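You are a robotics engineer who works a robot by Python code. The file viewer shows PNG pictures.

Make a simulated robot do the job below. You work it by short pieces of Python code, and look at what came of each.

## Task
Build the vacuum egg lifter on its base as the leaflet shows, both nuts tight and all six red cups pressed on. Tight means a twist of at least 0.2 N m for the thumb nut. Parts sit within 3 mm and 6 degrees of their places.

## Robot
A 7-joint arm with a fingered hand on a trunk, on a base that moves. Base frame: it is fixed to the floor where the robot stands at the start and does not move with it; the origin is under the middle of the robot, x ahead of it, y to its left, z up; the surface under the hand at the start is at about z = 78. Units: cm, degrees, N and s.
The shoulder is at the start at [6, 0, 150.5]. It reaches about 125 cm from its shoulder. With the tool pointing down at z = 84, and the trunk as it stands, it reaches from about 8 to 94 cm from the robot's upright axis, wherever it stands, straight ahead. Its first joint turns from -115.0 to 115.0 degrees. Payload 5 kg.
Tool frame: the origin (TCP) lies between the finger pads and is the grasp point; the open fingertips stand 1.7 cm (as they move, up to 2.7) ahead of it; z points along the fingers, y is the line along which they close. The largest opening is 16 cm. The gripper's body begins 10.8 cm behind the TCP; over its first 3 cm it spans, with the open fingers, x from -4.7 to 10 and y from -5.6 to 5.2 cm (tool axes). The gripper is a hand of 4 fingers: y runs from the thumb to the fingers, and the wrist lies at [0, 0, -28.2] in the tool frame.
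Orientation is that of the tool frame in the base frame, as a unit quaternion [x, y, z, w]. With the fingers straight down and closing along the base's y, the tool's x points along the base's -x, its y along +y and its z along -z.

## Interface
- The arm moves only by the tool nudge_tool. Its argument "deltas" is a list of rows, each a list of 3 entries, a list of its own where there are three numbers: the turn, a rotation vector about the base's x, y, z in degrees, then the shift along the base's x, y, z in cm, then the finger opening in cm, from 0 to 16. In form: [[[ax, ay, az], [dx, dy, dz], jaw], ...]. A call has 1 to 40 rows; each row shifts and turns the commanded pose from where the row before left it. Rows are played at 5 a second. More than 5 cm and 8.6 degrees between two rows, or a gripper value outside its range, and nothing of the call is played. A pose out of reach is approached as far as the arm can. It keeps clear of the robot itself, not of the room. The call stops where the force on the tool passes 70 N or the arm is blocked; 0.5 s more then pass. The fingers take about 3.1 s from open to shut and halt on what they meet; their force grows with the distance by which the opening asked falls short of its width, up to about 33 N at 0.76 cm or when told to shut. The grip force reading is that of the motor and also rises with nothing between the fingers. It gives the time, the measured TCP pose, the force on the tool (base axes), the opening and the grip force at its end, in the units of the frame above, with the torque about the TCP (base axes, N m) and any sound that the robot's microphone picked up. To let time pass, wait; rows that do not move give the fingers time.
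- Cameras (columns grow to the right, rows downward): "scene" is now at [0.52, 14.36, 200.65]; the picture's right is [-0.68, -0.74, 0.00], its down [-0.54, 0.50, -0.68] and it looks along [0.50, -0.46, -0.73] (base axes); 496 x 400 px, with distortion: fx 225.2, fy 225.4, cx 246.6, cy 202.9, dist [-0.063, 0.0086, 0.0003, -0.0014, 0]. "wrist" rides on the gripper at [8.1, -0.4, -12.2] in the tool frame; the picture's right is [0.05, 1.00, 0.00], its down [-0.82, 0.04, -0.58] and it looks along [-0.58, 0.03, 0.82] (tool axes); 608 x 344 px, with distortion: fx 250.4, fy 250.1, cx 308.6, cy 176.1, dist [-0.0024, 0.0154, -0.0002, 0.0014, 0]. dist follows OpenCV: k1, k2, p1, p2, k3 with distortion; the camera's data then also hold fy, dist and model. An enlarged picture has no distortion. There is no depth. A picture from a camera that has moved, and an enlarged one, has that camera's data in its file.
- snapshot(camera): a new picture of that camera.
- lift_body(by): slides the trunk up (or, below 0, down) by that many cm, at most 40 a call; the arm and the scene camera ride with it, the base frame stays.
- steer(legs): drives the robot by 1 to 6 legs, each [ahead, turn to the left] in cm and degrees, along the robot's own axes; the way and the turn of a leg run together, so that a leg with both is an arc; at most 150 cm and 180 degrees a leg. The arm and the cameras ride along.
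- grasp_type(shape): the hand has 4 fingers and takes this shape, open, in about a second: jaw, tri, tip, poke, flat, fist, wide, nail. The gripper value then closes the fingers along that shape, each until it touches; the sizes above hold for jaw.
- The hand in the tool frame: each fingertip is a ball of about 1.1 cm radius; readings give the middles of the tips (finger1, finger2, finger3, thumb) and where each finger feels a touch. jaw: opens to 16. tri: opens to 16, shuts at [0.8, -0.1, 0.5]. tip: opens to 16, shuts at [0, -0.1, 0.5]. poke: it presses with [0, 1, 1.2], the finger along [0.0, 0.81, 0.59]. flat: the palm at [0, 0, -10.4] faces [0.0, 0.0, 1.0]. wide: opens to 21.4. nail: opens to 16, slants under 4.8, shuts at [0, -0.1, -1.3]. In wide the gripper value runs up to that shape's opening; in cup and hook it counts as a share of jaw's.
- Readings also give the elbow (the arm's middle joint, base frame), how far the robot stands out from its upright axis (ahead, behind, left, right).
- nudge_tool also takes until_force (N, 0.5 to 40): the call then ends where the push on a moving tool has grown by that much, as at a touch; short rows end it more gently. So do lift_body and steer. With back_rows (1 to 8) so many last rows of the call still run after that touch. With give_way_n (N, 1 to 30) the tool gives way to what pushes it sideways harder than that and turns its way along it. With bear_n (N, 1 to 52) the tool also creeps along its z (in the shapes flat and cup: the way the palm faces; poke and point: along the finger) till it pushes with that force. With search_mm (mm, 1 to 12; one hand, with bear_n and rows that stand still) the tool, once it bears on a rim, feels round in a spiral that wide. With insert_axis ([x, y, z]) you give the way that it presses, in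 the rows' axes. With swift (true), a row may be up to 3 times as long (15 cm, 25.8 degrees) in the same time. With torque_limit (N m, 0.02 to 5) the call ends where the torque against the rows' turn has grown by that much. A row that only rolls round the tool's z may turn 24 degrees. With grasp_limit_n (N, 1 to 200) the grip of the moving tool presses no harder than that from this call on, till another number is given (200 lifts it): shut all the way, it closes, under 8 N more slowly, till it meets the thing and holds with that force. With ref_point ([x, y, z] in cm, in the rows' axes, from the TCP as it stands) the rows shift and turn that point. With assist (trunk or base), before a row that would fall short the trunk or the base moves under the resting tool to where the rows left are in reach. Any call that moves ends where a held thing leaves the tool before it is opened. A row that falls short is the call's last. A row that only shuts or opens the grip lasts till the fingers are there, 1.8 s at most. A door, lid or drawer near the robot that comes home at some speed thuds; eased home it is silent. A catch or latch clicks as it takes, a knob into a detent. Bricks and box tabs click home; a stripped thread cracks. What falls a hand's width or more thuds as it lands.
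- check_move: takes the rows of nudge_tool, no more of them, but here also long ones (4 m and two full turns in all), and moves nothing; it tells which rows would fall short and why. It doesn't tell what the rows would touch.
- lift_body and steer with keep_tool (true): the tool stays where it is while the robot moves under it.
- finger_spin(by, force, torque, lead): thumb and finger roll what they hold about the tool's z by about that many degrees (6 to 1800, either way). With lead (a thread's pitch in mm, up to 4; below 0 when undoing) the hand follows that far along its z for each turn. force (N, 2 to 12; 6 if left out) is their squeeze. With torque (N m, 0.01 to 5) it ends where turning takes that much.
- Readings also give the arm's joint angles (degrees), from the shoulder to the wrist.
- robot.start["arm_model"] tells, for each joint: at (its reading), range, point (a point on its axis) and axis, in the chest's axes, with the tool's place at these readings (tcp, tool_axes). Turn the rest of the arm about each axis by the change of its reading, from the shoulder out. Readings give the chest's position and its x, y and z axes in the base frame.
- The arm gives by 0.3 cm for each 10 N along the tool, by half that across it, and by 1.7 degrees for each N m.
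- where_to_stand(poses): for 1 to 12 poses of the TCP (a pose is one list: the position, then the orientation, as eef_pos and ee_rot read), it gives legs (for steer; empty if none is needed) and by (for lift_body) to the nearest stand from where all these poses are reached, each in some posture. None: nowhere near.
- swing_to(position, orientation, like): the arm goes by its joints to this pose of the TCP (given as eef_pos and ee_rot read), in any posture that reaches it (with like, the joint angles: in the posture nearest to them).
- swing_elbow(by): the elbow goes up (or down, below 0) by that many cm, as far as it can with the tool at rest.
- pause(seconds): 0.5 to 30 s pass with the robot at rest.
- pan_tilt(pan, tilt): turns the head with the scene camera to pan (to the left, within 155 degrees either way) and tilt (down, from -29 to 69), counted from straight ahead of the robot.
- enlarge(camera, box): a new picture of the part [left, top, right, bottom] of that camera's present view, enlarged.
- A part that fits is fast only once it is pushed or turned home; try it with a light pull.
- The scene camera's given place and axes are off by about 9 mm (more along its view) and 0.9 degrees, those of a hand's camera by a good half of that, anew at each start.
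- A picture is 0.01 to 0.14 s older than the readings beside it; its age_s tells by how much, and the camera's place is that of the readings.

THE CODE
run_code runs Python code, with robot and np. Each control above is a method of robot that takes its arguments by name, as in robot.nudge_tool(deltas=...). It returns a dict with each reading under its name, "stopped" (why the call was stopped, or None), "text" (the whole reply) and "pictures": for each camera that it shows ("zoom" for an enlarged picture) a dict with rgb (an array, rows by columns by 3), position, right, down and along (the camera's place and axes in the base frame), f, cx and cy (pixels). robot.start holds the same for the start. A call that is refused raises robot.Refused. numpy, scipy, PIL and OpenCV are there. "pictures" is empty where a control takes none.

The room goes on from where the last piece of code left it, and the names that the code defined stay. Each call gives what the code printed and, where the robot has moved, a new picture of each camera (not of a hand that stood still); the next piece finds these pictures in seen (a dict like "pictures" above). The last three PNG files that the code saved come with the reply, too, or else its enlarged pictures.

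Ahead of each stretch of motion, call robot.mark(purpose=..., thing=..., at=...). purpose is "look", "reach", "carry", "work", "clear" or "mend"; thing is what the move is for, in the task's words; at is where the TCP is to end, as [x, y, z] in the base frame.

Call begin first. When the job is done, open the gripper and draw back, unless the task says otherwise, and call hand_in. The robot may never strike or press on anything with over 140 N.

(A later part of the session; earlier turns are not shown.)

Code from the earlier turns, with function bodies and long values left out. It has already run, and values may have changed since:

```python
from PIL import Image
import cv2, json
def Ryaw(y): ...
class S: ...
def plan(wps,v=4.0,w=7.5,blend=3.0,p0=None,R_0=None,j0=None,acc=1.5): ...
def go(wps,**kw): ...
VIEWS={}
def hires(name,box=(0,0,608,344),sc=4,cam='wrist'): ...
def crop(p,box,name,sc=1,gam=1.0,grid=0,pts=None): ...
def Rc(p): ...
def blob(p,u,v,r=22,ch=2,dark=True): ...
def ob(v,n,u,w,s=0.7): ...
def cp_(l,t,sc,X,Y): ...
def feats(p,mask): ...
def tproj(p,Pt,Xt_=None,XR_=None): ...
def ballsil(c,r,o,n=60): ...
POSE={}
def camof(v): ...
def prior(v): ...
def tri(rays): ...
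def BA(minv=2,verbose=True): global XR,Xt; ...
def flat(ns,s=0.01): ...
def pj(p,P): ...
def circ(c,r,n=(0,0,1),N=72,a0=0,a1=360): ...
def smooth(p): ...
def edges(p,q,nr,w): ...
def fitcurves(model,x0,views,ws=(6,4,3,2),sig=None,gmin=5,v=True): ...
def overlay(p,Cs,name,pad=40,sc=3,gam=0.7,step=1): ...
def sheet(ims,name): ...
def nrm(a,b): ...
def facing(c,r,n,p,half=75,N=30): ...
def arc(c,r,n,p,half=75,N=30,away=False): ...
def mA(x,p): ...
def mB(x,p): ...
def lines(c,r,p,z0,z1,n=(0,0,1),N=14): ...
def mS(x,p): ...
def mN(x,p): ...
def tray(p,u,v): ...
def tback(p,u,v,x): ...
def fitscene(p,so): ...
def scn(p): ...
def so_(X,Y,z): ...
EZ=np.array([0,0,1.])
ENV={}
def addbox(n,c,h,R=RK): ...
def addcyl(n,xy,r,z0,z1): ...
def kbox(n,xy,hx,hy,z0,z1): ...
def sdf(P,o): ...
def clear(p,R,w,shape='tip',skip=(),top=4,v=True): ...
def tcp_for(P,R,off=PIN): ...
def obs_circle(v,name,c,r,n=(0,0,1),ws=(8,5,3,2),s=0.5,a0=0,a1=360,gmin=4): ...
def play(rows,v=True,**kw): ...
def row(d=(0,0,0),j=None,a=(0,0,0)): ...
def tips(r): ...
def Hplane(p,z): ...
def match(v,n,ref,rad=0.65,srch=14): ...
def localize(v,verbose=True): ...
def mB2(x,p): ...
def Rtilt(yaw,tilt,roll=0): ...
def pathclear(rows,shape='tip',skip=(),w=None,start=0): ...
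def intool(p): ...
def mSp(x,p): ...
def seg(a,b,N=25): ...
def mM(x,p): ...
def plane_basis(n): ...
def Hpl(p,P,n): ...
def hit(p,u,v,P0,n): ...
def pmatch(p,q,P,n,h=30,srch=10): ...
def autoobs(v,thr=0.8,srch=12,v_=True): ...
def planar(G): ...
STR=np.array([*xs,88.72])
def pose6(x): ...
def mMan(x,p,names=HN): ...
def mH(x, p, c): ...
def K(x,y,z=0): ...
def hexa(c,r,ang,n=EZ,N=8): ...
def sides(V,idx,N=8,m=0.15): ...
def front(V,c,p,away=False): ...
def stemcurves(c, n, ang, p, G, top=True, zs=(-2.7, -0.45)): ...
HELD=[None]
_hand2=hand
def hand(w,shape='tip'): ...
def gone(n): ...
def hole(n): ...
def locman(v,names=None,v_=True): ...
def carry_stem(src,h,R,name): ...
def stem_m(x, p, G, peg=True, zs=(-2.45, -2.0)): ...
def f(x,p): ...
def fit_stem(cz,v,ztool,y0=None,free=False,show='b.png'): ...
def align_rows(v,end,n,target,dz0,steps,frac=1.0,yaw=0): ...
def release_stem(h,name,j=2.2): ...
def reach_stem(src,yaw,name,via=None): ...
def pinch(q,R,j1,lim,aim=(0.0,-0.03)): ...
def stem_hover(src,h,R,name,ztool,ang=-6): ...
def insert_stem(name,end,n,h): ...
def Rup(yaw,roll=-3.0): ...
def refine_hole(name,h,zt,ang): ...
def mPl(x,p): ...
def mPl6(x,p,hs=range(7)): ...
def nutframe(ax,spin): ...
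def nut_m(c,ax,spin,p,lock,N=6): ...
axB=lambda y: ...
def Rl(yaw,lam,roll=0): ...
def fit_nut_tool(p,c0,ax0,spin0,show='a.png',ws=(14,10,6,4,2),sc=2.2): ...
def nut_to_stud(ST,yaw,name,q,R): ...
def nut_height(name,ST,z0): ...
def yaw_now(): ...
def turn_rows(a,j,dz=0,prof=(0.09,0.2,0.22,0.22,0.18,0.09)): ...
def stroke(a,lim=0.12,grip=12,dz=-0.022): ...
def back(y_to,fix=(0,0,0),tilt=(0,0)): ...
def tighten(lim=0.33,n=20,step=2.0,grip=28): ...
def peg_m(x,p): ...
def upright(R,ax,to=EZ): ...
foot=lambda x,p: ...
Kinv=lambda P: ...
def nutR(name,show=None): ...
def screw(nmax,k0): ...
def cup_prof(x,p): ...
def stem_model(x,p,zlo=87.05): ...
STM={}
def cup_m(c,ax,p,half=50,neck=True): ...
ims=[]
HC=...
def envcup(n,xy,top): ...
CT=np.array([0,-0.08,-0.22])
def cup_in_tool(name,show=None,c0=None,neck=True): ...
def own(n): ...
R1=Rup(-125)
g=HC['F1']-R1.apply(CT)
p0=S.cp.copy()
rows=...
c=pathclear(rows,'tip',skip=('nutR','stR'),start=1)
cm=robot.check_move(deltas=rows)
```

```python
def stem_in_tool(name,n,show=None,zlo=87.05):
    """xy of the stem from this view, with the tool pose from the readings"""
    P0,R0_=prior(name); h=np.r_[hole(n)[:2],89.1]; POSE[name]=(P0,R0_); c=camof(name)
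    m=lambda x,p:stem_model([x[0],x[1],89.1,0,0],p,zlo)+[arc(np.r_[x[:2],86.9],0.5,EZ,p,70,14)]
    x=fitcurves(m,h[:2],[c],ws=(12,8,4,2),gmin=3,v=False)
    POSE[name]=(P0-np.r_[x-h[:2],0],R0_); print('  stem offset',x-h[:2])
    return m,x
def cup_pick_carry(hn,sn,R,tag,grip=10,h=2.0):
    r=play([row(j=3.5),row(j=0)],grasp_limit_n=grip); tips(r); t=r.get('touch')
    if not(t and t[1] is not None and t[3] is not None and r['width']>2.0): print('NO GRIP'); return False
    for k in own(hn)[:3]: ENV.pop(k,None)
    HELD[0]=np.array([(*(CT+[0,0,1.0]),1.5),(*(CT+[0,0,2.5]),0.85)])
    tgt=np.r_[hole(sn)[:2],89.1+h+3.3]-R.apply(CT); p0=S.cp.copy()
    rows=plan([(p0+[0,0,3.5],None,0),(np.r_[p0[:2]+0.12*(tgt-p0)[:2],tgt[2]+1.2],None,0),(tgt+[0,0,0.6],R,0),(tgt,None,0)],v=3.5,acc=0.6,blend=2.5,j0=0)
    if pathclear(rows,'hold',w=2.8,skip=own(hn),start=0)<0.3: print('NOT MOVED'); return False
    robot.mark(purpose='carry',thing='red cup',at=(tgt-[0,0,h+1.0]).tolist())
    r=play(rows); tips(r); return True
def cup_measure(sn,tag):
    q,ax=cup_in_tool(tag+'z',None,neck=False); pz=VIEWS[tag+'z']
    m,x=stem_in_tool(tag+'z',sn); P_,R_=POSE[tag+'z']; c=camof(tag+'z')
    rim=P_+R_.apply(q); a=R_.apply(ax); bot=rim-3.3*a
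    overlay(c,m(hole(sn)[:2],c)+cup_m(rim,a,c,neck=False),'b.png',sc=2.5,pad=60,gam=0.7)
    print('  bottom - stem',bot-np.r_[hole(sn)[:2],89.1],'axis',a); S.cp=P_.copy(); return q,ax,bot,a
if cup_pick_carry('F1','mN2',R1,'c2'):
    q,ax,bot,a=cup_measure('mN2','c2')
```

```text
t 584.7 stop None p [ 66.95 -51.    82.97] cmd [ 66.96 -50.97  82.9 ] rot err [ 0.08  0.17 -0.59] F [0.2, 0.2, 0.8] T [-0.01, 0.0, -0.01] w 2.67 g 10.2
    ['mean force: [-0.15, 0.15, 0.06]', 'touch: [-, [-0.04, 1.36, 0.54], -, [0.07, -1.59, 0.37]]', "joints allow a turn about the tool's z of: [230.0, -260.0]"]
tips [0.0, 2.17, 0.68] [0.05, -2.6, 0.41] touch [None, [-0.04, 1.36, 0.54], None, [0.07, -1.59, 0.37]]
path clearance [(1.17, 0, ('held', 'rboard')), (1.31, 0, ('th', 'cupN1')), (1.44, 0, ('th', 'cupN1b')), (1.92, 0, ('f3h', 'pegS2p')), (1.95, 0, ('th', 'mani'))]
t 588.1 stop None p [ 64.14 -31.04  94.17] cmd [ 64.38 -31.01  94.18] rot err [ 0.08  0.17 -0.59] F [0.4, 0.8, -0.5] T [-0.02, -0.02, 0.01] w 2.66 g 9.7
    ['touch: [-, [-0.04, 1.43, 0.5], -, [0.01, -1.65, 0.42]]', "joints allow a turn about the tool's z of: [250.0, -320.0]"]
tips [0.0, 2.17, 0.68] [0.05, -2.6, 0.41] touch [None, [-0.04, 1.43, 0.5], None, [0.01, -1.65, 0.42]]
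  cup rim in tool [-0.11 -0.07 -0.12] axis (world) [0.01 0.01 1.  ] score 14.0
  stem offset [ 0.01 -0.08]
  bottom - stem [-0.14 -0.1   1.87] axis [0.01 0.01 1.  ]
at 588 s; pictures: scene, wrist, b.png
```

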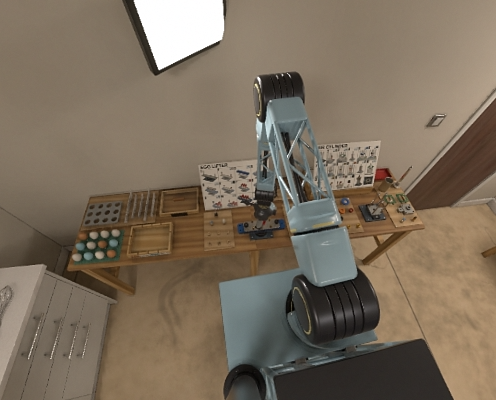

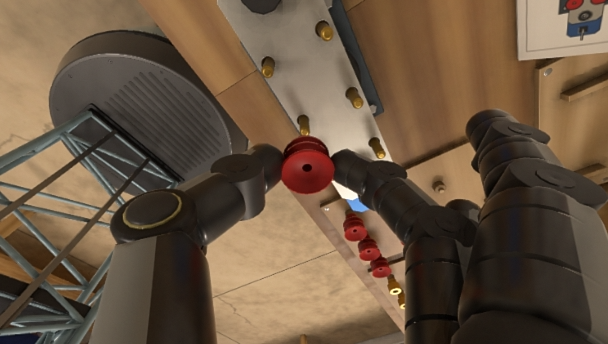

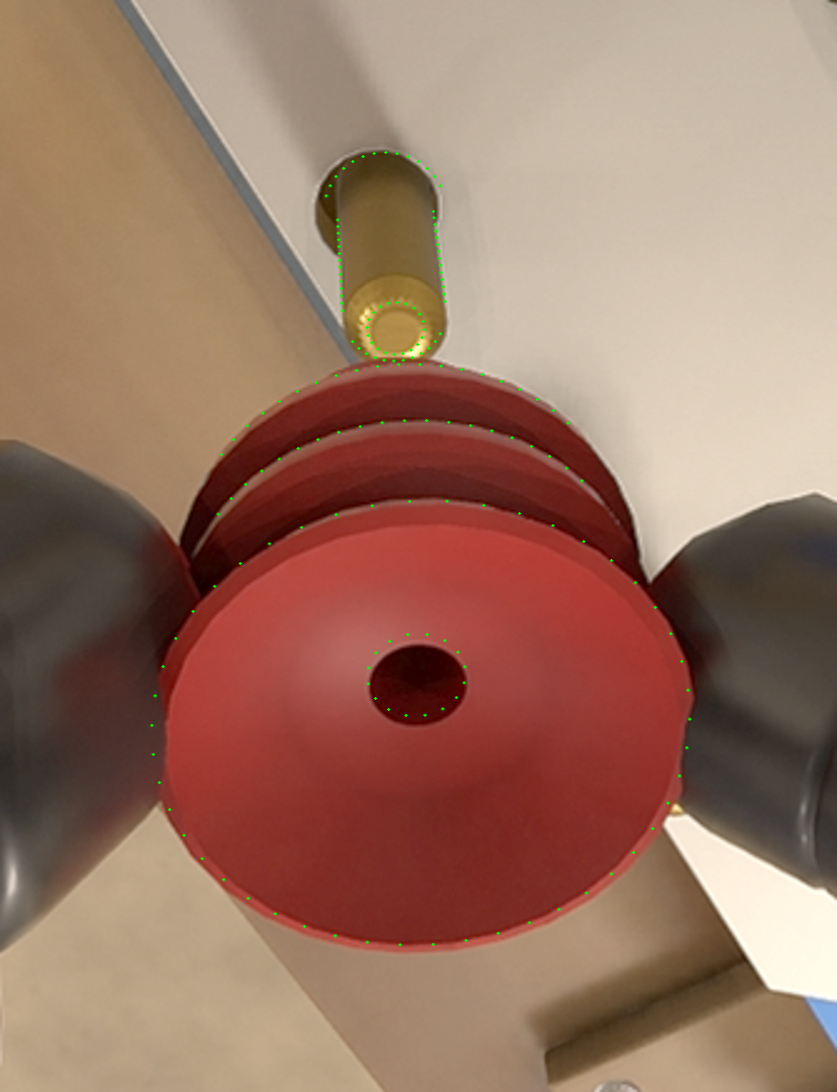

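```python
def cup_in_tool(name,show=None,c0=None,neck=False,zs=0.01):
    pz=hires(name,(235,95,385,235),4); ct=intool(pz); a0=S.R.inv().apply(EZ)
    def m(x,p):
        ax=a0+np.r_[x[3:5],0]; ax/=np.linalg.norm(ax); c=x[:3]
        return [arc(c,1.595,ax,p,60,20),arc(c,1.595,ax,p,65,20,away=True),circ(c-0.64*ax,0.30,ax,24),arc(c-1.22*ax,1.45,ax,p,50,20),arc(c-2.03*ax,1.45,ax,p,50,20)]
    c0=CT+[-0.04,0,0.02] if c0 is None else c0
    x=fitcurves(m,[*c0,0,0],[ct],ws=(12,8,4,2),gmin=2.5,v=False,sig=[1,1,zs,0.01,0.01])
    ax=a0+np.r_[x[3:5],0]; ax/=np.linalg.norm(ax)
    e=np.concatenate([(lambda q:edges(ct,q,(lambda tg:np.stack([tg[:,1],-tg[:,0]],1)/np.linalg.norm(tg,axis=1)[:,None])(np.gradient(q,axis=0)),1)[1])(pj(ct,C)) for C in m(x,ct)])
    print('  cup rim in tool',x[:3],'axis (world)',S.R.apply(ax),'score',round(np.minimum(e,15).mean(),1))
    if show: overlay(ct,m(x,ct),show,sc=2.5,pad=90,gam=0.7)
    return x[:3],ax
q,ax,bot,a=cup_measure('mN2','c2')
def cup_down(sn,bot,depth=1.6,f=3.0):
    e=np.r_[hole(sn)[:2],89.1]-bot; h=-e[2]
    rows=[row((e[0]*0.5,e[1]*0.5,-(h-0.3)*0.3),j=0),row((e[0]*0.5,e[1]*0.5,-(h-0.3)*0.3),j=0),row((0,0,-(h-0.3)*0.25),j=0),row((0,0,-(h-0.3)*0.15),j=0)]+[row((0,0,-0.2),j=0)]*int(round((depth+0.3)/0.2))
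    r=play(rows,until_force=f); tips(r); return r
r=cup_down('mN2',bot)
q2,ax2=cup_in_tool('c3z','b.png',c0=q,zs=1)
print('bottom z',(S.p+S.R.apply(q2-3.3*ax2)))
```

```text
cup rim in tool [-0.15 -0.07 -0.08] axis (world) [0.01 0.   1.  ] score 14.4
  stem offset [-0.01 -0.06]
  bottom - stem [-0.18 -0.12  1.82] axis [0.01 0.   1.  ]
t 590.7 stop stopped in row 10: the force on the tool changed by as much as was asked; the commanded pose now lies on the row's line, as far along as the tool got p [ 64.43 -30.94  91.83] cmd [ 64.43 -30.94  91.83] rot err [ 0.08  0.17 -0.59] F [-0.6, 0.4, 0.1] T [-0.01, 0.02, 0.03] w 2.66 g 10.5
    ['touch: [-, [-0.07, 1.38, 0.55], -, [-0.03, -1.59, 0.35]]', "joints allow a turn about the tool's z of: [250.0, -320.0]", "stopped in row 10: the force on the tool changed by as much as was asked; the commanded pose now lies on the row's line, as far along as the tool got"]
tips [0.0, 2.17, 0.68] [0.05, -2.6, 0.41] touch [None, [-0.07, 1.38, 0.55], None, [-0.03, -1.59, 0.35]]
  cup rim in tool [-0.06 -0.07 -0.24] axis (world) [0.04 0.05 1.  ] score 15.0
bottom z [ 64.21 -31.1   88.77]
at 591 s; pictures: scene, wrist, b.png
```

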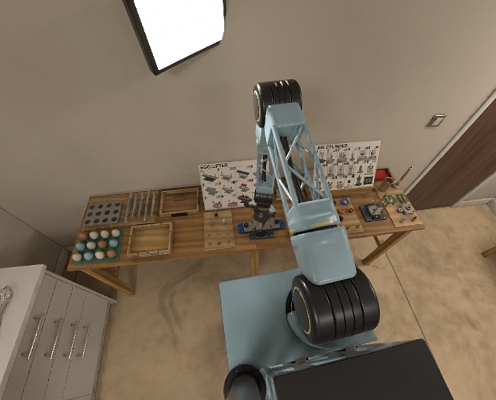

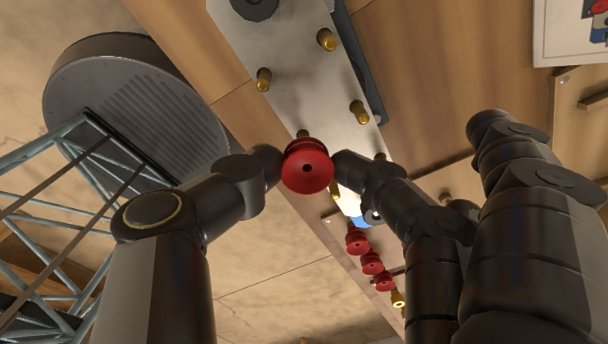

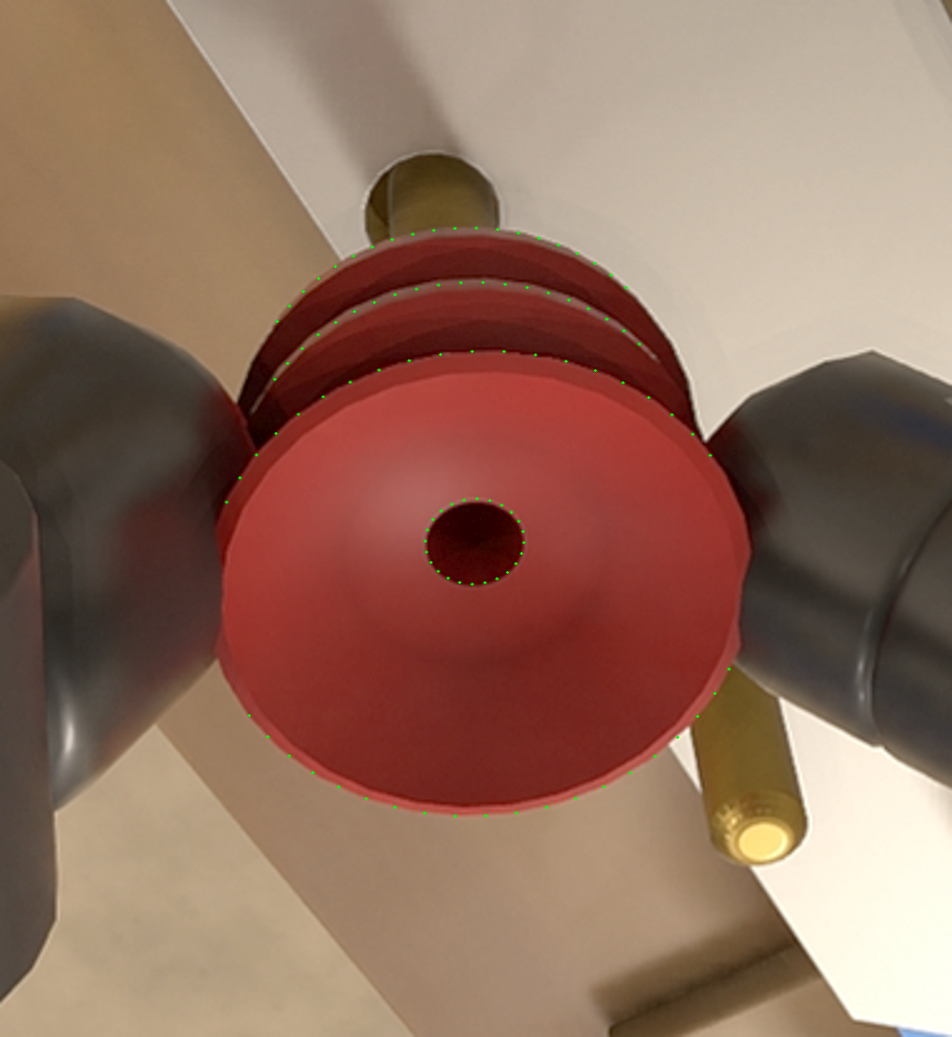

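```python
robot.mark(purpose='work',thing='red cup',at=(S.cp-[0,0,0.9]).tolist())
r=play([row((-0.07,-0.08,-0.1),j=0)]+[row((0,0,-0.16),j=0)]*11,until_force=20,grasp_limit_n=28); tips(r)
q2,ax2=cup_in_tool('c4z','b.png',c0=q2,zs=1)
print('bottom z',(S.p+S.R.apply(q2-3.3*ax2)))
```

```text
t 593.9 stop stopped in row 12: the force on the tool changed by as much as was asked; the commanded pose now lies on the row's line, as far along as the tool got p [ 64.36 -30.96  90.85] cmd [ 64.36 -30.96  90.85] rot err [ 0.13  0.06 -0.59] F [-1.5, -0.5, 3.9] T [0.02, 0.0, -0.03] w 2.67 g 27.4
    ['touch: [-, [-0.01, 1.5, 0.45], -, [0.08, -1.52, 0.38]]', "joints allow a turn about the tool's z of: [250.0, -320.0]", 'heard: snap', "stopped in row 12: the force on the tool changed by as much as was asked; the commanded pose now lies on the row's line, as far along as the tool got"]
tips [-0.02, 2.21, 0.55] [0.04, -2.38, 0.35] touch [None, [-0.01, 1.5, 0.45], None, [0.08, -1.52, 0.38]]
  cup rim in tool [-0.15  0.02 -0.16] axis (world) [0.03 0.01 1.  ] score 14.5
bottom z [ 64.18 -31.12  87.72]
at 594 s; pictures: scene, wrist, b.png
```

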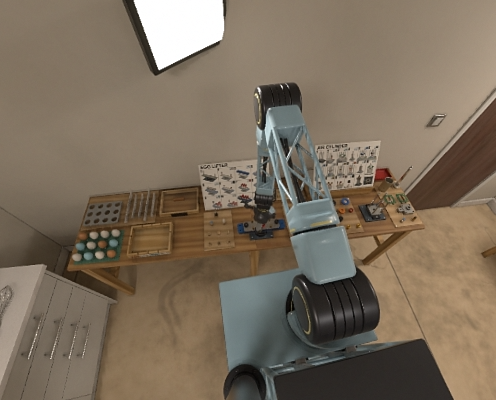

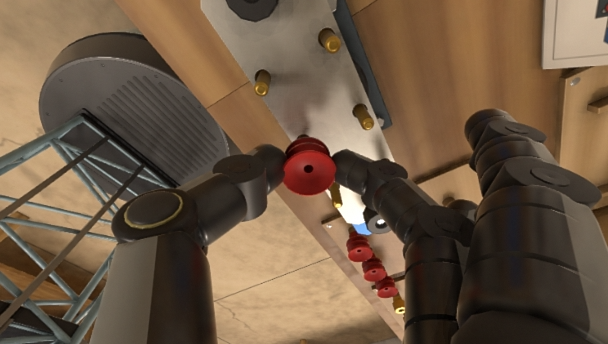

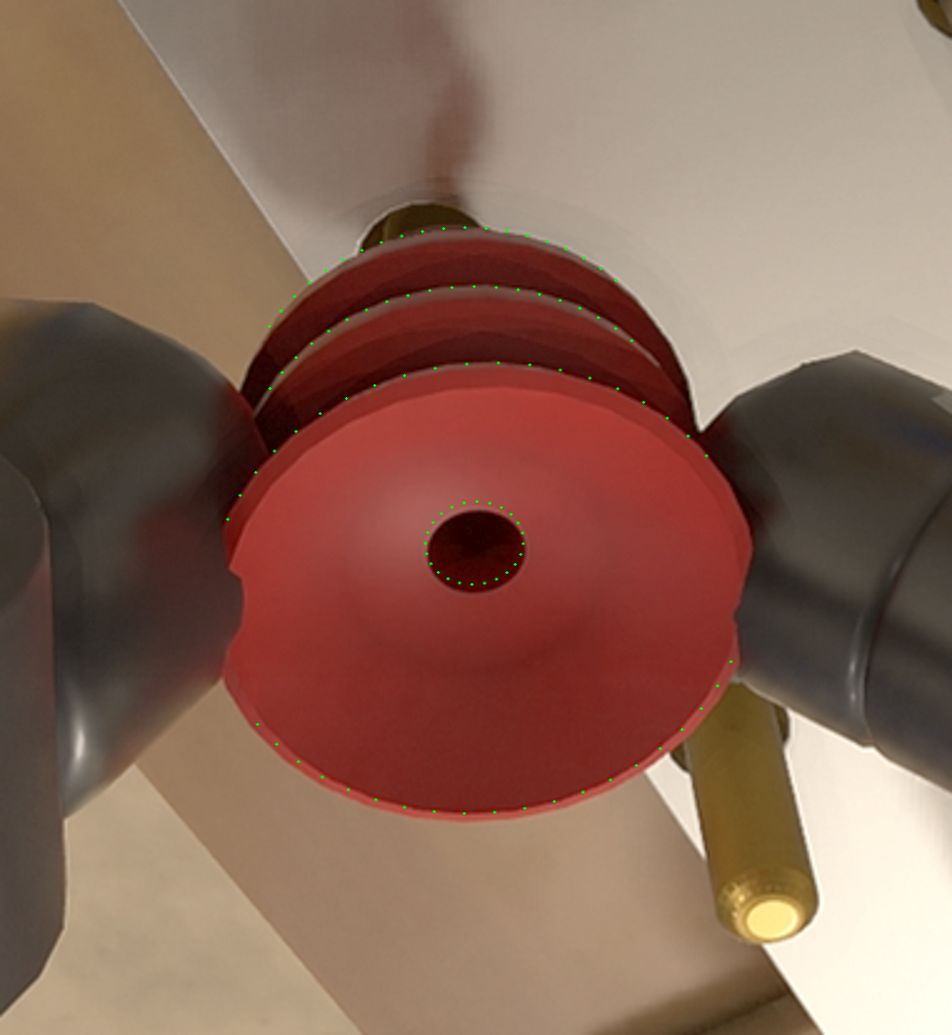

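```python
ct=intool(VIEWS['c1']); a0=VIEWS['c1']['R'].inv().apply(EZ)
def cm_(c,ax,p,h=(0.64,1.22,2.03),far=True):
    return [arc(c,1.595,ax,p,60,20),circ(c-h[0]*ax,0.30,ax,24),arc(c-h[1]*ax,1.45,ax,p,50,20),arc(c-h[2]*ax,1.45,ax,p,50,20)]+([arc(c,1.595,ax,p,100,30,away=True)] if far else [])
m=lambda x,p:cm_(x[:3],a0,p,x[3:6])
xk=fitcurves(m,[-0.02,-0.06,-0.24,0.64,1.22,2.03],[ct],ws=(4,2,2),gmin=2.5)
overlay(ct,m(xk,ct),'a.png',sc=3,pad=30,gam=0.7)
HH=xk[3:6].copy()
def cup_fit(pz,z=None,c0=(-0.04,-0.07),show=None):
    ct=intool(pz); a0=pz['R'].inv().apply(EZ); z=xk[2] if z is None else z
    def f(x):
        ax=a0+np.r_[x[2:4],0]; return np.r_[x[:2],z],ax/np.linalg.norm(ax)
    m=lambda x,p:cm_(*f(x),p,HH,False); best=None
    for t in (0,-0.04,0.04):
        x=fitcurves(m,[*c0,t,0],[ct],ws=(12,8,4,2),gmin=2.5,v=False)
        e=np.concatenate([(lambda q:edges(ct,q,(lambda tg:np.stack([tg[:,1],-tg[:,0]],1)/np.linalg.norm(tg,axis=1)[:,None])(np.gradient(q,axis=0)),1)[1])(pj(ct,C)) for C in m(x,ct)])
        s_=np.minimum(e,15).mean()
        if best is None or s_>best[0]: best=(s_,x)
    c,ax=f(best[1]); print('  cup rim in tool',c,'axis (world)',pz['R'].apply(ax),'score',round(best[0],1))
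    if show: overlay(ct,cm_(c,ax,ct,HH),show,sc=3,pad=50,gam=0.7)
    return c,ax
for v in ('c1','c2z','c3z','c4z'): cup_fit(VIEWS[v],show='b.png' if v=='c2z' else None)
```

```text
fit [-0.051, -0.057, -0.213, 0.59, 1.234, 1.976] med 0.23
  cup rim in tool [-0.05 -0.06 -0.21] axis (world) [-0.    0.01  1.  ] score 15.0
  cup rim in tool [-0.08 -0.07 -0.21] axis (world) [0.01 0.01 1.  ] score 15.0
  cup rim in tool [-0.06 -0.07 -0.21] axis (world) [0.03 0.04 1.  ] score 15.0
  cup rim in tool [-0.13  0.03 -0.21] axis (world) [0.02 0.01 1.  ] score 15.0
at 594 s; pictures: a.png, b.png
```

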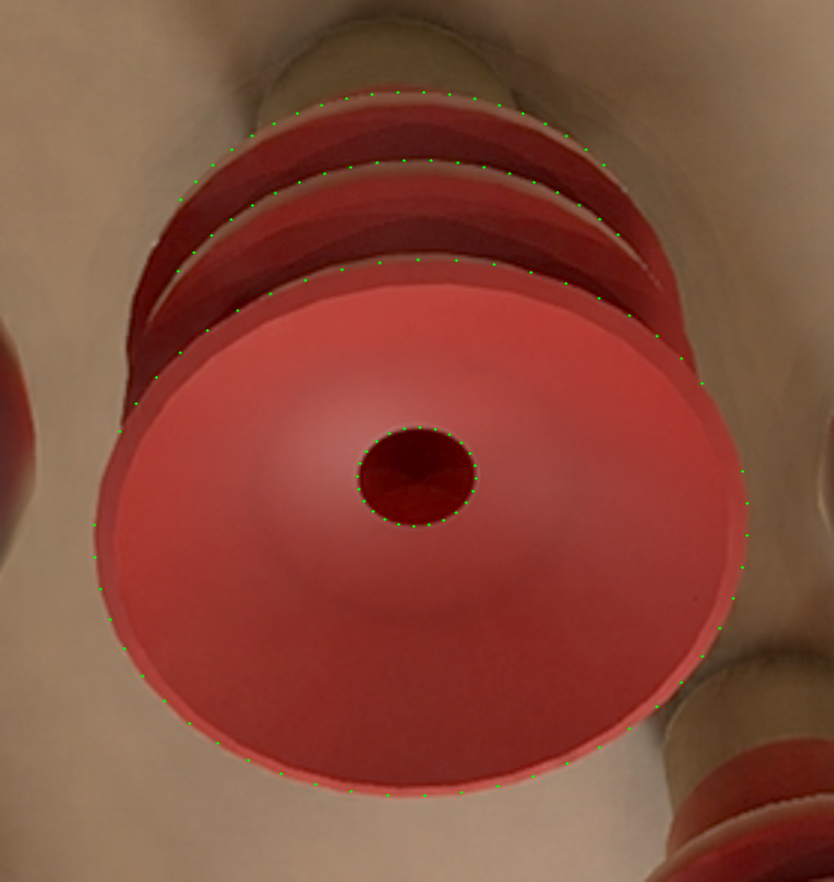

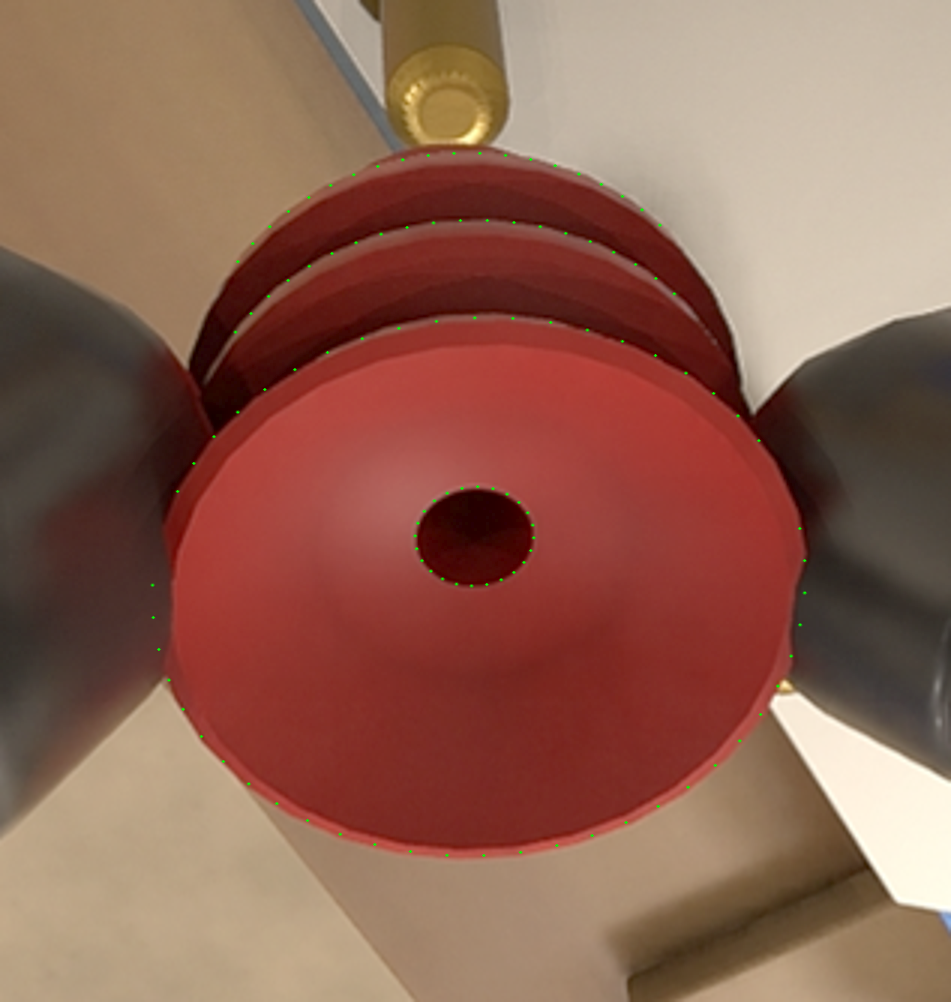

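```python
_hand3=_hand2
def hand(w,shape='tip'):
    d=_hand3(w,shape); y=w/2+1.1
    d['nf']=np.array([(x,y+0.45,1.6,0.35) for x in (-0.45,0.45)]); d['nt']=np.array([(x,-y-0.55,1.45,0.35) for x in (-0.45,0.45)])
    if HELD[0] is not None: d['held']=HELD[0]
    return d
HELD[0]=None
envcup('C_mN2',hole('mN2'),91.1)
ENV0=dict(ENV)
def scan(sn,yaws):
    out=[]
    for yw in yaws:
        R=Rup(yw); p=np.r_[hole(sn)[:2],91.08]-R.apply(CT); sk=('S'+sn,'S'+sn+'x')
        a=clear(p,R,3.7,'tip',skip=sk,v=False)[0]; b=clear(p,R,2.7,'hold',skip=sk,v=False)[0]; out.append((min(a,b),yw))
    return out
for sn in ('mN1','mN3','mF2','mF1','mF3'):
    o=scan(sn,range(-175,-10,6)); print(sn,[(y,c[0]) for c,y in o if c[0]>0.1]); print('   best',max(o)); envcup('C_'+sn,hole(sn),91.1)
ENV.clear(); ENV.update(ENV0)
```

```text
mN1 [(-145, 0.38), (-139, 0.76), (-133, 1.1), (-127, 1.29), (-121, 0.93), (-115, 0.61), (-109, 0.34), (-103, 0.19), (-97, 0.2), (-91, 0.24), (-85, 0.18), (-79, 0.29), (-73, 0.53), (-67, 0.42), (-61, 0.12)]
   best ((1.29, 'nf', 'SmF1'), -127)
mN3 [(-121, 0.33), (-115, 0.61), (-109, 0.34), (-103, 0.19), (-97, 0.2), (-91, 0.24), (-85, 0.18), (-79, 0.29), (-73, 0.53), (-67, 0.84), (-61, 1.19), (-55, 1.2), (-49, 0.86), (-43, 0.48)]
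   best ((1.2, 'f2', 'C_mN2'), -55)
mF2 [(-175, 0.71), (-169, 0.8), (-163, 0.66), (-157, 0.45), (-151, 0.3), (-145, 0.22), (-139, 0.22), (-49, 0.18), (-43, 0.21), (-37, 0.27), (-31, 0.4), (-25, 0.6), (-19, 0.84), (-13, 0.72)]
   best ((0.84, 'nf', 'SmF1'), -19)
mF1 [(-49, 0.18), (-43, 0.21)]
   best ((0.21, 'th', 'C_mN2'), -43)
mF3 [(-145, 0.22), (-139, 0.22)]
   best ((0.22, 'th', 'C_mN2'), -139)
at 594 s; pictures: none, as the robot has not moved
```

```python
def cup_fetch(hn,yw,tag,skip=(),wrel=3.6):
    R=Rup(yw); g=HC[hn]-R.apply(CT+[0.03,0,0]); p0=S.cp.copy(); HELD[0]=None
    rows=[row(j=wrel)]+plan([(p0+[0,0,4.4],None,wrel),(np.r_[g[:2]+0.05*(p0-g)[:2],93.0],R,4.0),(g+[0,0,3.0],None,4.0),(g,None,4.0)],v=4,acc=0.6,blend=2.0,j0=wrel)
    c=pathclear(rows,'tip',skip=skip,start=1); c2=clear(g,R,2.7,'hold',skip=own(hn),top=2)[0][0]
    if c<0.1 or c2<0.3: print('NOT MOVED'); return None
    robot.mark(purpose='clear',thing='red cup',at=(p0+[0,0,4.4]).tolist()); r=play(rows[:1],v=False)
    robot.mark(purpose='reach',thing='red cup',at=g.tolist())
    r=play(rows[1:]); tips(r)
    pz=hires(tag,(235,95,385,235),4); ct=intool(pz); a0=S.R.inv().apply(EZ)
    m=lambda x,p:cm_(x[:3],a0,p,HH); x=fitcurves(m,CT,[ct],ws=(14,10,6,3,2),gmin=2.5); overlay(ct,m(x,ct),'a.png',sc=1.5,pad=80,gam=0.7)
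    return x
def cup_pick_carry(hn,sn,q,R,grip=12,h=2.0):
    e=q-np.array([0,-0.07,CT[2]]); d=S.R.apply(np.where(np.abs(e)>0.07,e,0))
    if np.abs(e).max()>0.35: print('OFF',e); return False
    r=play([row(d,j=3.5),row(j=0)],grasp_limit_n=grip); tips(r); t=r.get('touch')
    if not(t and t[1] is not None and t[3] is not None and r['width']>2.0): print('NO GRIP'); return False
    cup_pick_carry.z=q[2]-(e[2] if abs(e[2])>0.07 else 0)
    for k in own(hn)[:3]: ENV.pop(k,None)
    HELD[0]=np.array([(*(CT+[0,0,1.0]),1.5),(*(CT+[0,0,2.5]),0.85)])
    tgt=np.r_[hole(sn)[:2],89.1+h+3.3]-R.apply(CT+[-0.03,0,0]); p0=S.cp.copy()
    rows=plan([(p0+[0,0,3.5],None,0),(np.r_[p0[:2]+0.12*(tgt-p0)[:2],tgt[2]+1.6],None,0),(tgt+[0,0,1.4],R,0),(tgt,None,0)],v=4,acc=0.6,blend=2.5,j0=0)
    if pathclear(rows,'hold',w=2.8,skip=own(hn),start=0)<0.3: print('NOT MOVED'); return False
    robot.mark(purpose='carry',thing='red cup',at=(tgt-[0,0,h+1.3]).tolist())
    r=play(rows); tips(r); return True
def cup_measure(sn,tag):
    pz=hires(tag,(235,85,385,235),4); q,ax=cup_fit(pz,z=cup_pick_carry.z)
    m,x=stem_in_tool(tag,sn); P_,R_=POSE[tag]; c=camof(tag)
    rim=P_+R_.apply(q); a=R_.apply(ax); bot=rim-3.3*a
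    overlay(c,m(hole(sn)[:2],c)+cm_(rim,a,c,HH),'b.png',sc=2.2,pad=60,gam=0.7)
    print('  bottom - stem',bot-np.r_[hole(sn)[:2],89.1],'axis',a); S.cp=P_.copy(); return q,ax,bot,a
def cup_press(sn,bot,tag,f=18):
    e=np.r_[hole(sn)[:2],89.1]-bot; h=-e[2]
    robot.mark(purpose='work',thing='red cup',at=(S.cp+e-[0,0,1.3]).tolist())
    rows=[row((e[0]*0.5,e[1]*0.5,-(h-0.2)*0.25),j=0),row((e[0]*0.5,e[1]*0.5,-(h-0.2)*0.28),j=0),row((0,0,-(h-0.2)*0.27),j=0),row((0,0,-(h-0.2)*0.2),j=0)]+[row((0,0,-0.22),j=0)]*4+[row((0,0,-0.18),j=0)]*9
    r=play(rows,until_force=f,grasp_limit_n=28); tips(r)
    pz=hires(tag,(235,95,385,235),4); q,ax=cup_fit(pz,z=cup_pick_carry.z,show='a.png'); rim=S.p+S.R.apply(q); print('  rim',rim,'stem',hole(sn)[:2])
    ok='snap' in r['text'] and rim[2]<91.35
    if ok: envcup('C_'+sn,hole(sn),91.1)
    return ok
def placed(sn): return ('C_'+sn,'C_'+sn+'b','C_'+sn+'n','S'+sn)
q=cup_fetch('F2',-126,'d1',skip=placed('mN2'))
if q is not None and cup_pick_carry('F2','mN1',q,Rup(-127)):
    q,ax,bot,a=cup_measure('mN1','d2')
```

```text
path clearance [(0.28, 16, ('th', 'cupF2')), (0.42, 16, ('th', 'cupF2b')), (0.57, 16, ('f2', 'cupF2')), (0.71, 16, ('f2', 'cupF2b')), (1.01, 16, ('th', 'cupF2n'))]
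[(1.27, 'th', 'cupN2'), (1.4, 'th', 'cupN2b')]
t 599.7 stop None p [ 66.55 -56.51  82.61] cmd [ 66.65 -56.49  82.9 ] rot err [ 0.05  0.25 -0.51] F [0.7, 0.3, 0.4] T [0.02, -0.02, 0.01] w 3.92 g 0.2
    ["joints allow a turn about the tool's z of: [230.0, -250.0]"]
tips [0.01, 3.03, 0.61] [0.01, -3.18, 0.39] touch None
fit [0.052, -0.094, -0.514] med 0.26
t 601.2 stop None p [ 66.66 -56.61  82.84] cmd [ 66.64 -56.48  83.2 ] rot err [ 0.05  0.25 -0.51] F [-0.7, 0.7, -0.2] T [0.02, -0.03, 0.03] w 2.68 g 12.2
    ['touch: [-, [0.01, 1.54, 0.61], -, [0.02, -1.43, 0.41]]', "joints allow a turn about the tool's z of: [230.0, -250.0]"]
tips [-0.02, 2.17, 0.51] [0.04, -2.49, 0.44] touch [None, [0.01, 1.54, 0.61], None, [0.02, -1.43, 0.41]]
path clearance [(1.38, 12, ('held', 'C_mN2')), (1.38, 12, ('held', 'C_mN2b')), (1.39, 12, ('held', 'C_mN2n')), (1.43, 0, ('th', 'cupN2')), (1.47, 0, ('held', 'rboard'))]
t 605.0 stop None p [ 64.79 -25.88  94.02] cmd [ 64.67 -26.    94.18] rot err [-0.03 -0.07 -0.54] F [-0.6, -1.0, 0.0] T [-0.02, 0.02, -0.02] w 2.62 g 12.0
    ['touch: [-, [0.04, 1.48, 0.5], -, [-0.01, -1.51, 0.37]]', "joints allow a turn about the tool's z of: [240.0, -320.0]"]
tips [-0.02, 2.17, 0.51] [0.04, -2.49, 0.44] touch [None, [0.04, 1.48, 0.5], None, [-0.01, -1.51, 0.37]]
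  cup rim in tool [ 0.    0.03 -0.22] axis (world) [0.04 0.01 1.  ] score 15.0
  stem offset [ 0.03 -0.16]
  bottom - stem [0.19 0.09 1.81] axis [0.04 0.01 1.  ]
at 605 s; pictures: scene, wrist, a.png, b.png
```

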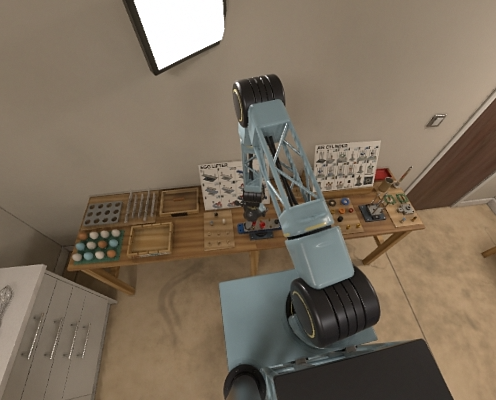

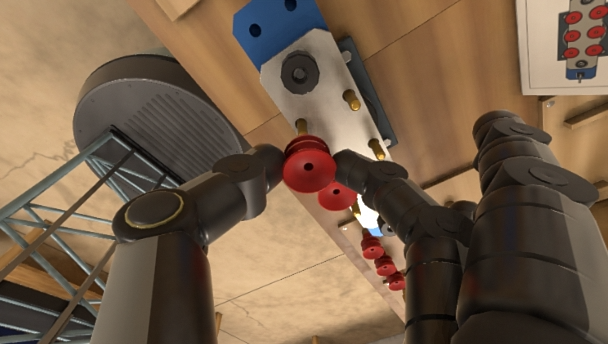

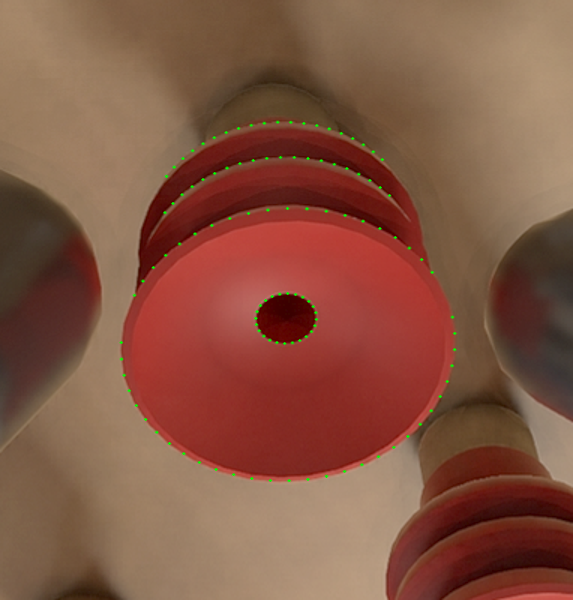

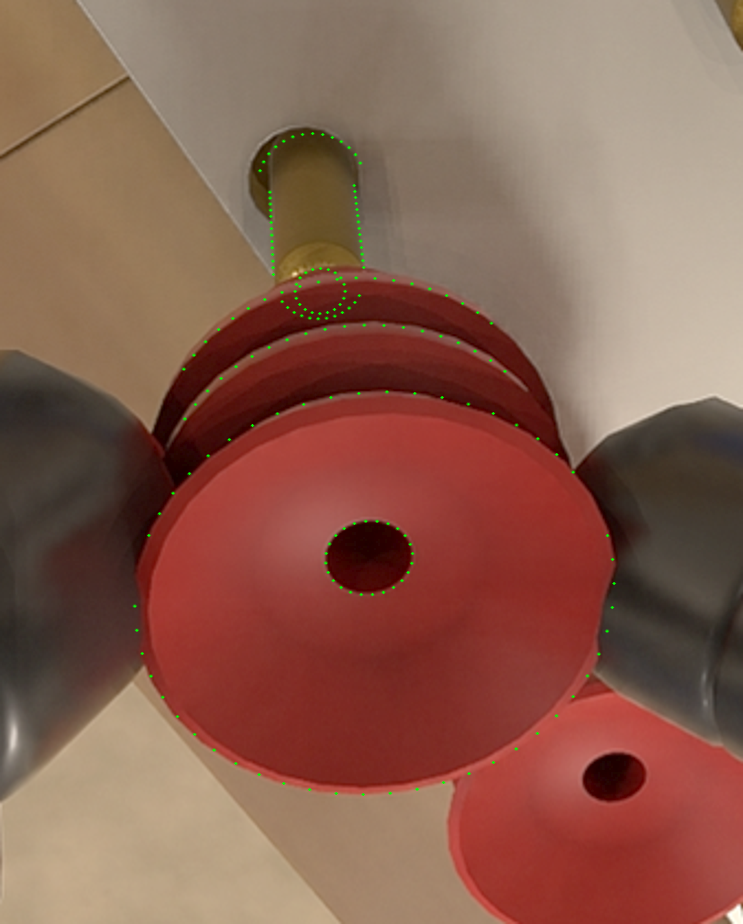

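```python
def stem_in_tool(name,n,show=None,zlo=87.05):
    P0,R0_=prior(name); h=np.r_[hole(n)[:2],89.1]; POSE[name]=(P0,R0_); c=camof(name)
    m=lambda x,p:lines(np.r_[x[:2],89.1],0.395,p,-2.0,-0.4)+[arc(np.r_[x[:2],88.87],0.39,EZ,p,60,16),arc(np.r_[x[:2],86.9],0.53,EZ,p,40,8)]
    x=fitcurves(m,h[:2],[c],ws=(14,8,4,2),gmin=3,v=False)
    POSE[name]=(P0-np.r_[x-h[:2],0],R0_); print('  stem offset',x-h[:2])
    return m,x
def cup_press(sn,bot,a,tag,f=18):
    e=np.r_[hole(sn)[:2],89.1]-bot; h=-e[2]; s=-a[:2]*2.3/4
    robot.mark(purpose='work',thing='red cup',at=(S.cp+e-[0,0,1.3]).tolist())
    rows=[row((e[0]*0.5,e[1]*0.5,-(h-0.2)*0.25),j=0),row((e[0]*0.5,e[1]*0.5,-(h-0.2)*0.28),j=0),row((0,0,-(h-0.2)*0.27),j=0),row((0,0,-(h-0.2)*0.2),j=0)]+[row((0,0,-0.22),j=0)]*3+[row((s[0],s[1],-0.2),j=0)]*4+[row((0,0,-0.17),j=0)]*6
    r=play(rows,until_force=f,grasp_limit_n=28); tips(r)
    pz=hires(tag,(235,95,385,235),4); q,ax=cup_fit(pz,z=cup_pick_carry.z,show='a.png'); rim=S.p+S.R.apply(q); print('  rim',rim,'stem',hole(sn)[:2])
    ok='snap' in r['text'] and rim[2]<91.35
    if r['stopped']: S.cp=np.r_[hole(sn)[:2],91.08]-S.R.apply(q)-[0,0,0.03*max(r['wrist_force'][2],0)+0.05]
    if ok: envcup('C_'+sn,hole(sn),91.1)
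    return ok
q,ax,bot,a=cup_measure('mN1','d2')
ok=cup_press('mN1',bot,a,'d3'); print(ok)
```

```text
cup rim in tool [ 0.    0.03 -0.22] axis (world) [0.04 0.01 1.  ] score 15.0
  stem offset [-0.01 -0.14]
  bottom - stem [0.21 0.13 1.81] axis [0.04 0.01 1.  ]
t 609.0 stop stopped in row 17: the force on the tool changed by as much as was asked; the commanded pose now lies on the row's line, as far along as the tool got p [ 64.42 -26.15  90.67] cmd [ 64.42 -26.15  90.67] rot err [-0.03 -0.07 -0.54] F [-0.9, 0.7, 5.6] T [0.02, -0.03, 0.04] w 2.62 g 28.6
    ['touch: [-, [-0.06, 1.47, 0.36], -, [0.02, -1.34, 0.37]]', "joints allow a turn about the tool's z of: [240.0, -320.0]", 'heard: snap', "stopped in row 17: the force on the tool changed by as much as was asked; the commanded pose now lies on the row's line, as far along as the tool got"]
tips [0.02, 2.14, 0.47] [-0.01, -2.39, 0.27] touch [None, [-0.06, 1.47, 0.36], None, [0.02, -1.34, 0.37]]
  cup rim in tool [-0.06  0.09 -0.22] axis (world) [0.03 0.01 1.  ] score 15.0
  rim [ 64.45 -26.24  90.89] stem [ 64.58 -25.97]
True
at 609 s; pictures: scene, wrist, b.png, a.png
```

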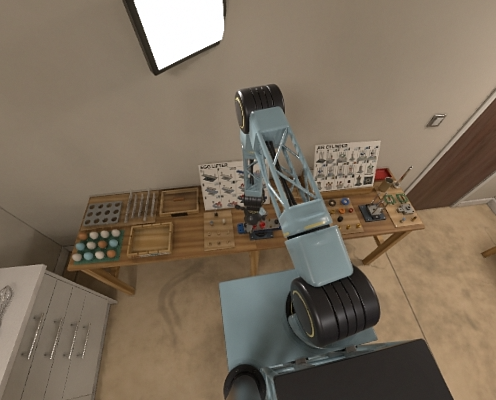

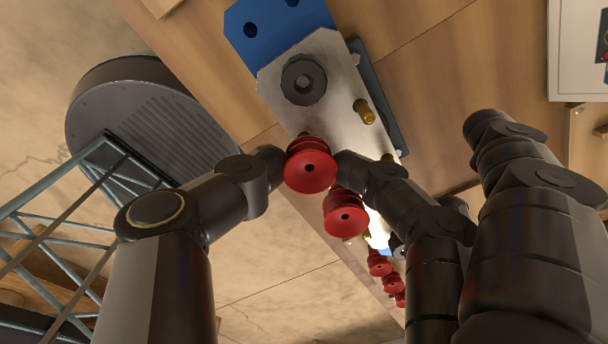

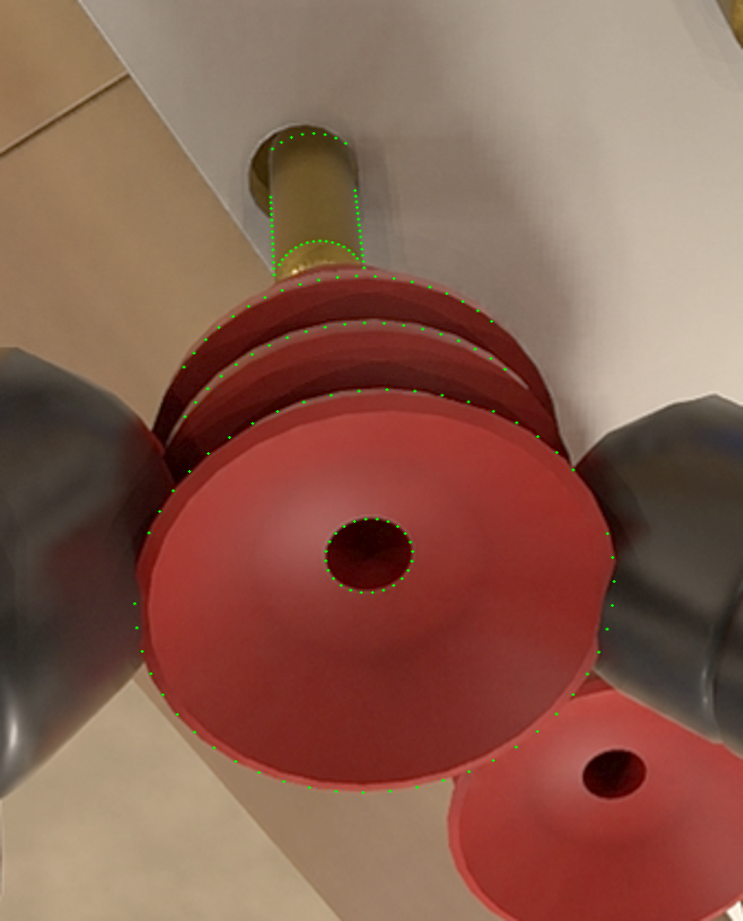

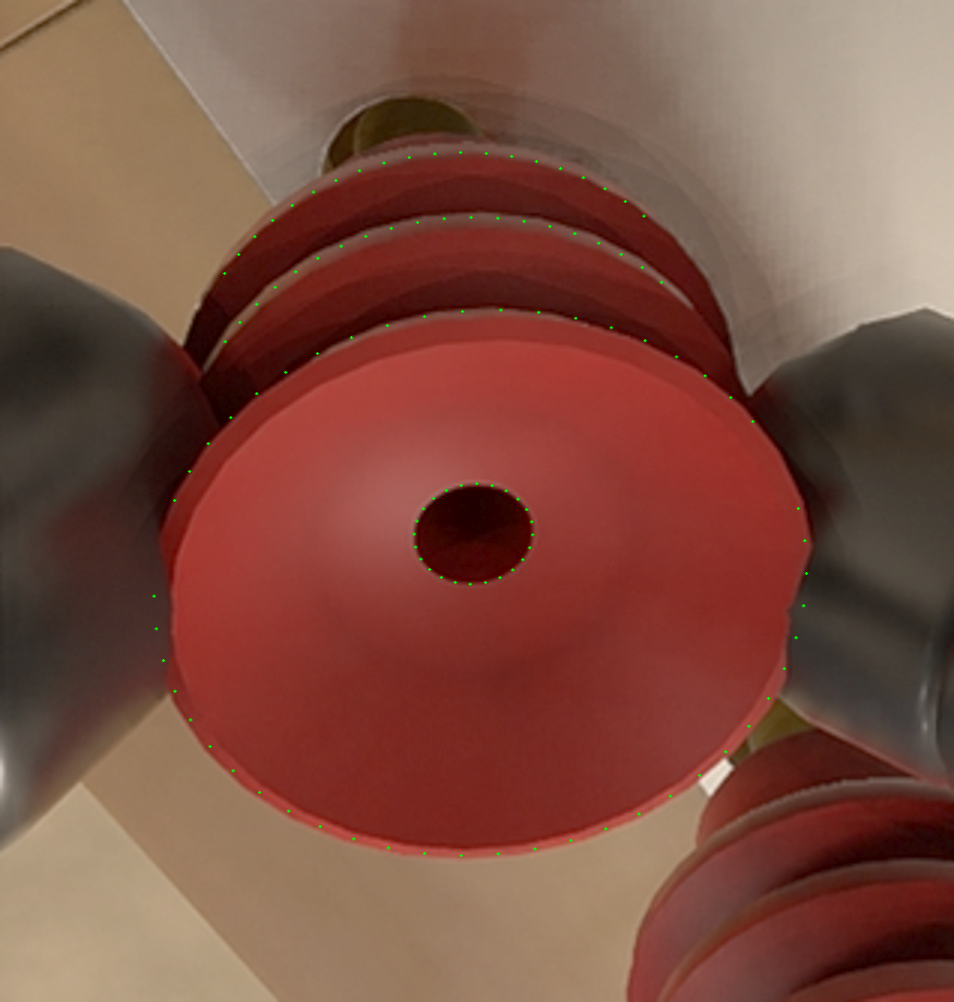

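```python
q=cup_fetch('F3',-70,'e1',skip=placed('mN1'))
if q is not None and cup_pick_carry('F3','mN3',q,Rup(-58),h=2.2):
    q,ax,bot,a=cup_measure('mN3','e2')
```

```text
path clearance [(0.28, 18, ('th', 'cupF3')), (0.42, 18, ('th', 'cupF3b')), (0.57, 18, ('f2', 'cupF3')), (0.57, 19, ('th', 'cupN3')), (0.7, 19, ('th', 'cupN3b'))]
[(0.9, 'th', 'cupN3'), (1.03, 'th', 'cupN3b')]
t 615.1 stop None p [ 66.37 -62.16  82.8 ] cmd [ 66.39 -61.9   82.9 ] rot err [-0.09 -0.06 -0.63] F [0.2, 0.4, 0.5] T [0.02, 0.02, 0.0] w 3.75 g 0.0
    ["joints allow a turn about the tool's z of: [280.0, -180.0]"]
tips [-0.01, 3.08, 0.69] [-0.06, -3.21, 0.48] touch None
fit [0.283, 0.072, -0.3] med 0.26
t 616.6 stop None p [ 66.26 -61.96  82.96] cmd [ 66.42 -61.58  82.99] rot err [-0.09 -0.06 -0.63] F [-0.2, 0.2, -0.1] T [0.04, 0.01, 0.0] w 2.62 g 12.5
    ['touch: [-, [-0.03, 1.54, 0.62], -, [-0.05, -1.51, 0.35]]', "joints allow a turn about the tool's z of: [280.0, -180.0]"]
tips [0.03, 2.23, 0.54] [0.04, -2.48, 0.38] touch [None, [-0.03, 1.54, 0.62], None, [-0.05, -1.51, 0.35]]
path clearance [(0.94, 0, ('th', 'cupN3')), (1.06, 0, ('th', 'cupN3b')), (1.26, 0, ('held', 'rboard')), (1.58, 0, ('th', 'cupN3n')), (1.78, 1, ('nt', 'cupN3'))]
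t 620.2 stop None p [ 63.98 -36.09  94.51] cmd [ 64.09 -35.88  94.38] rot err [ 0.27  0.22 -0.56] F [-0.1, -0.2, -0.2] T [0.04, 0.01, 0.02] w 2.61 g 11.8
    ['touch: [-, [-0.01, 1.53, 0.52], -, [0.02, -1.49, 0.34]]', "joints allow a turn about the tool's z of: [310.0, -230.0]"]
tips [0.03, 2.23, 0.54] [0.04, -2.48, 0.38] touch [None, [-0.01, 1.53, 0.52], None, [0.02, -1.49, 0.34]]
  cup rim in tool [-0.04  0.02 -0.22] axis (world) [0.03 0.   1.  ] score 15.0
  stem offset [0.05 0.01]
  bottom - stem [-0.05 -0.13  2.25] axis [0.03 0.01 1.  ]
at 620 s; pictures: scene, wrist, a.png, b.png
```

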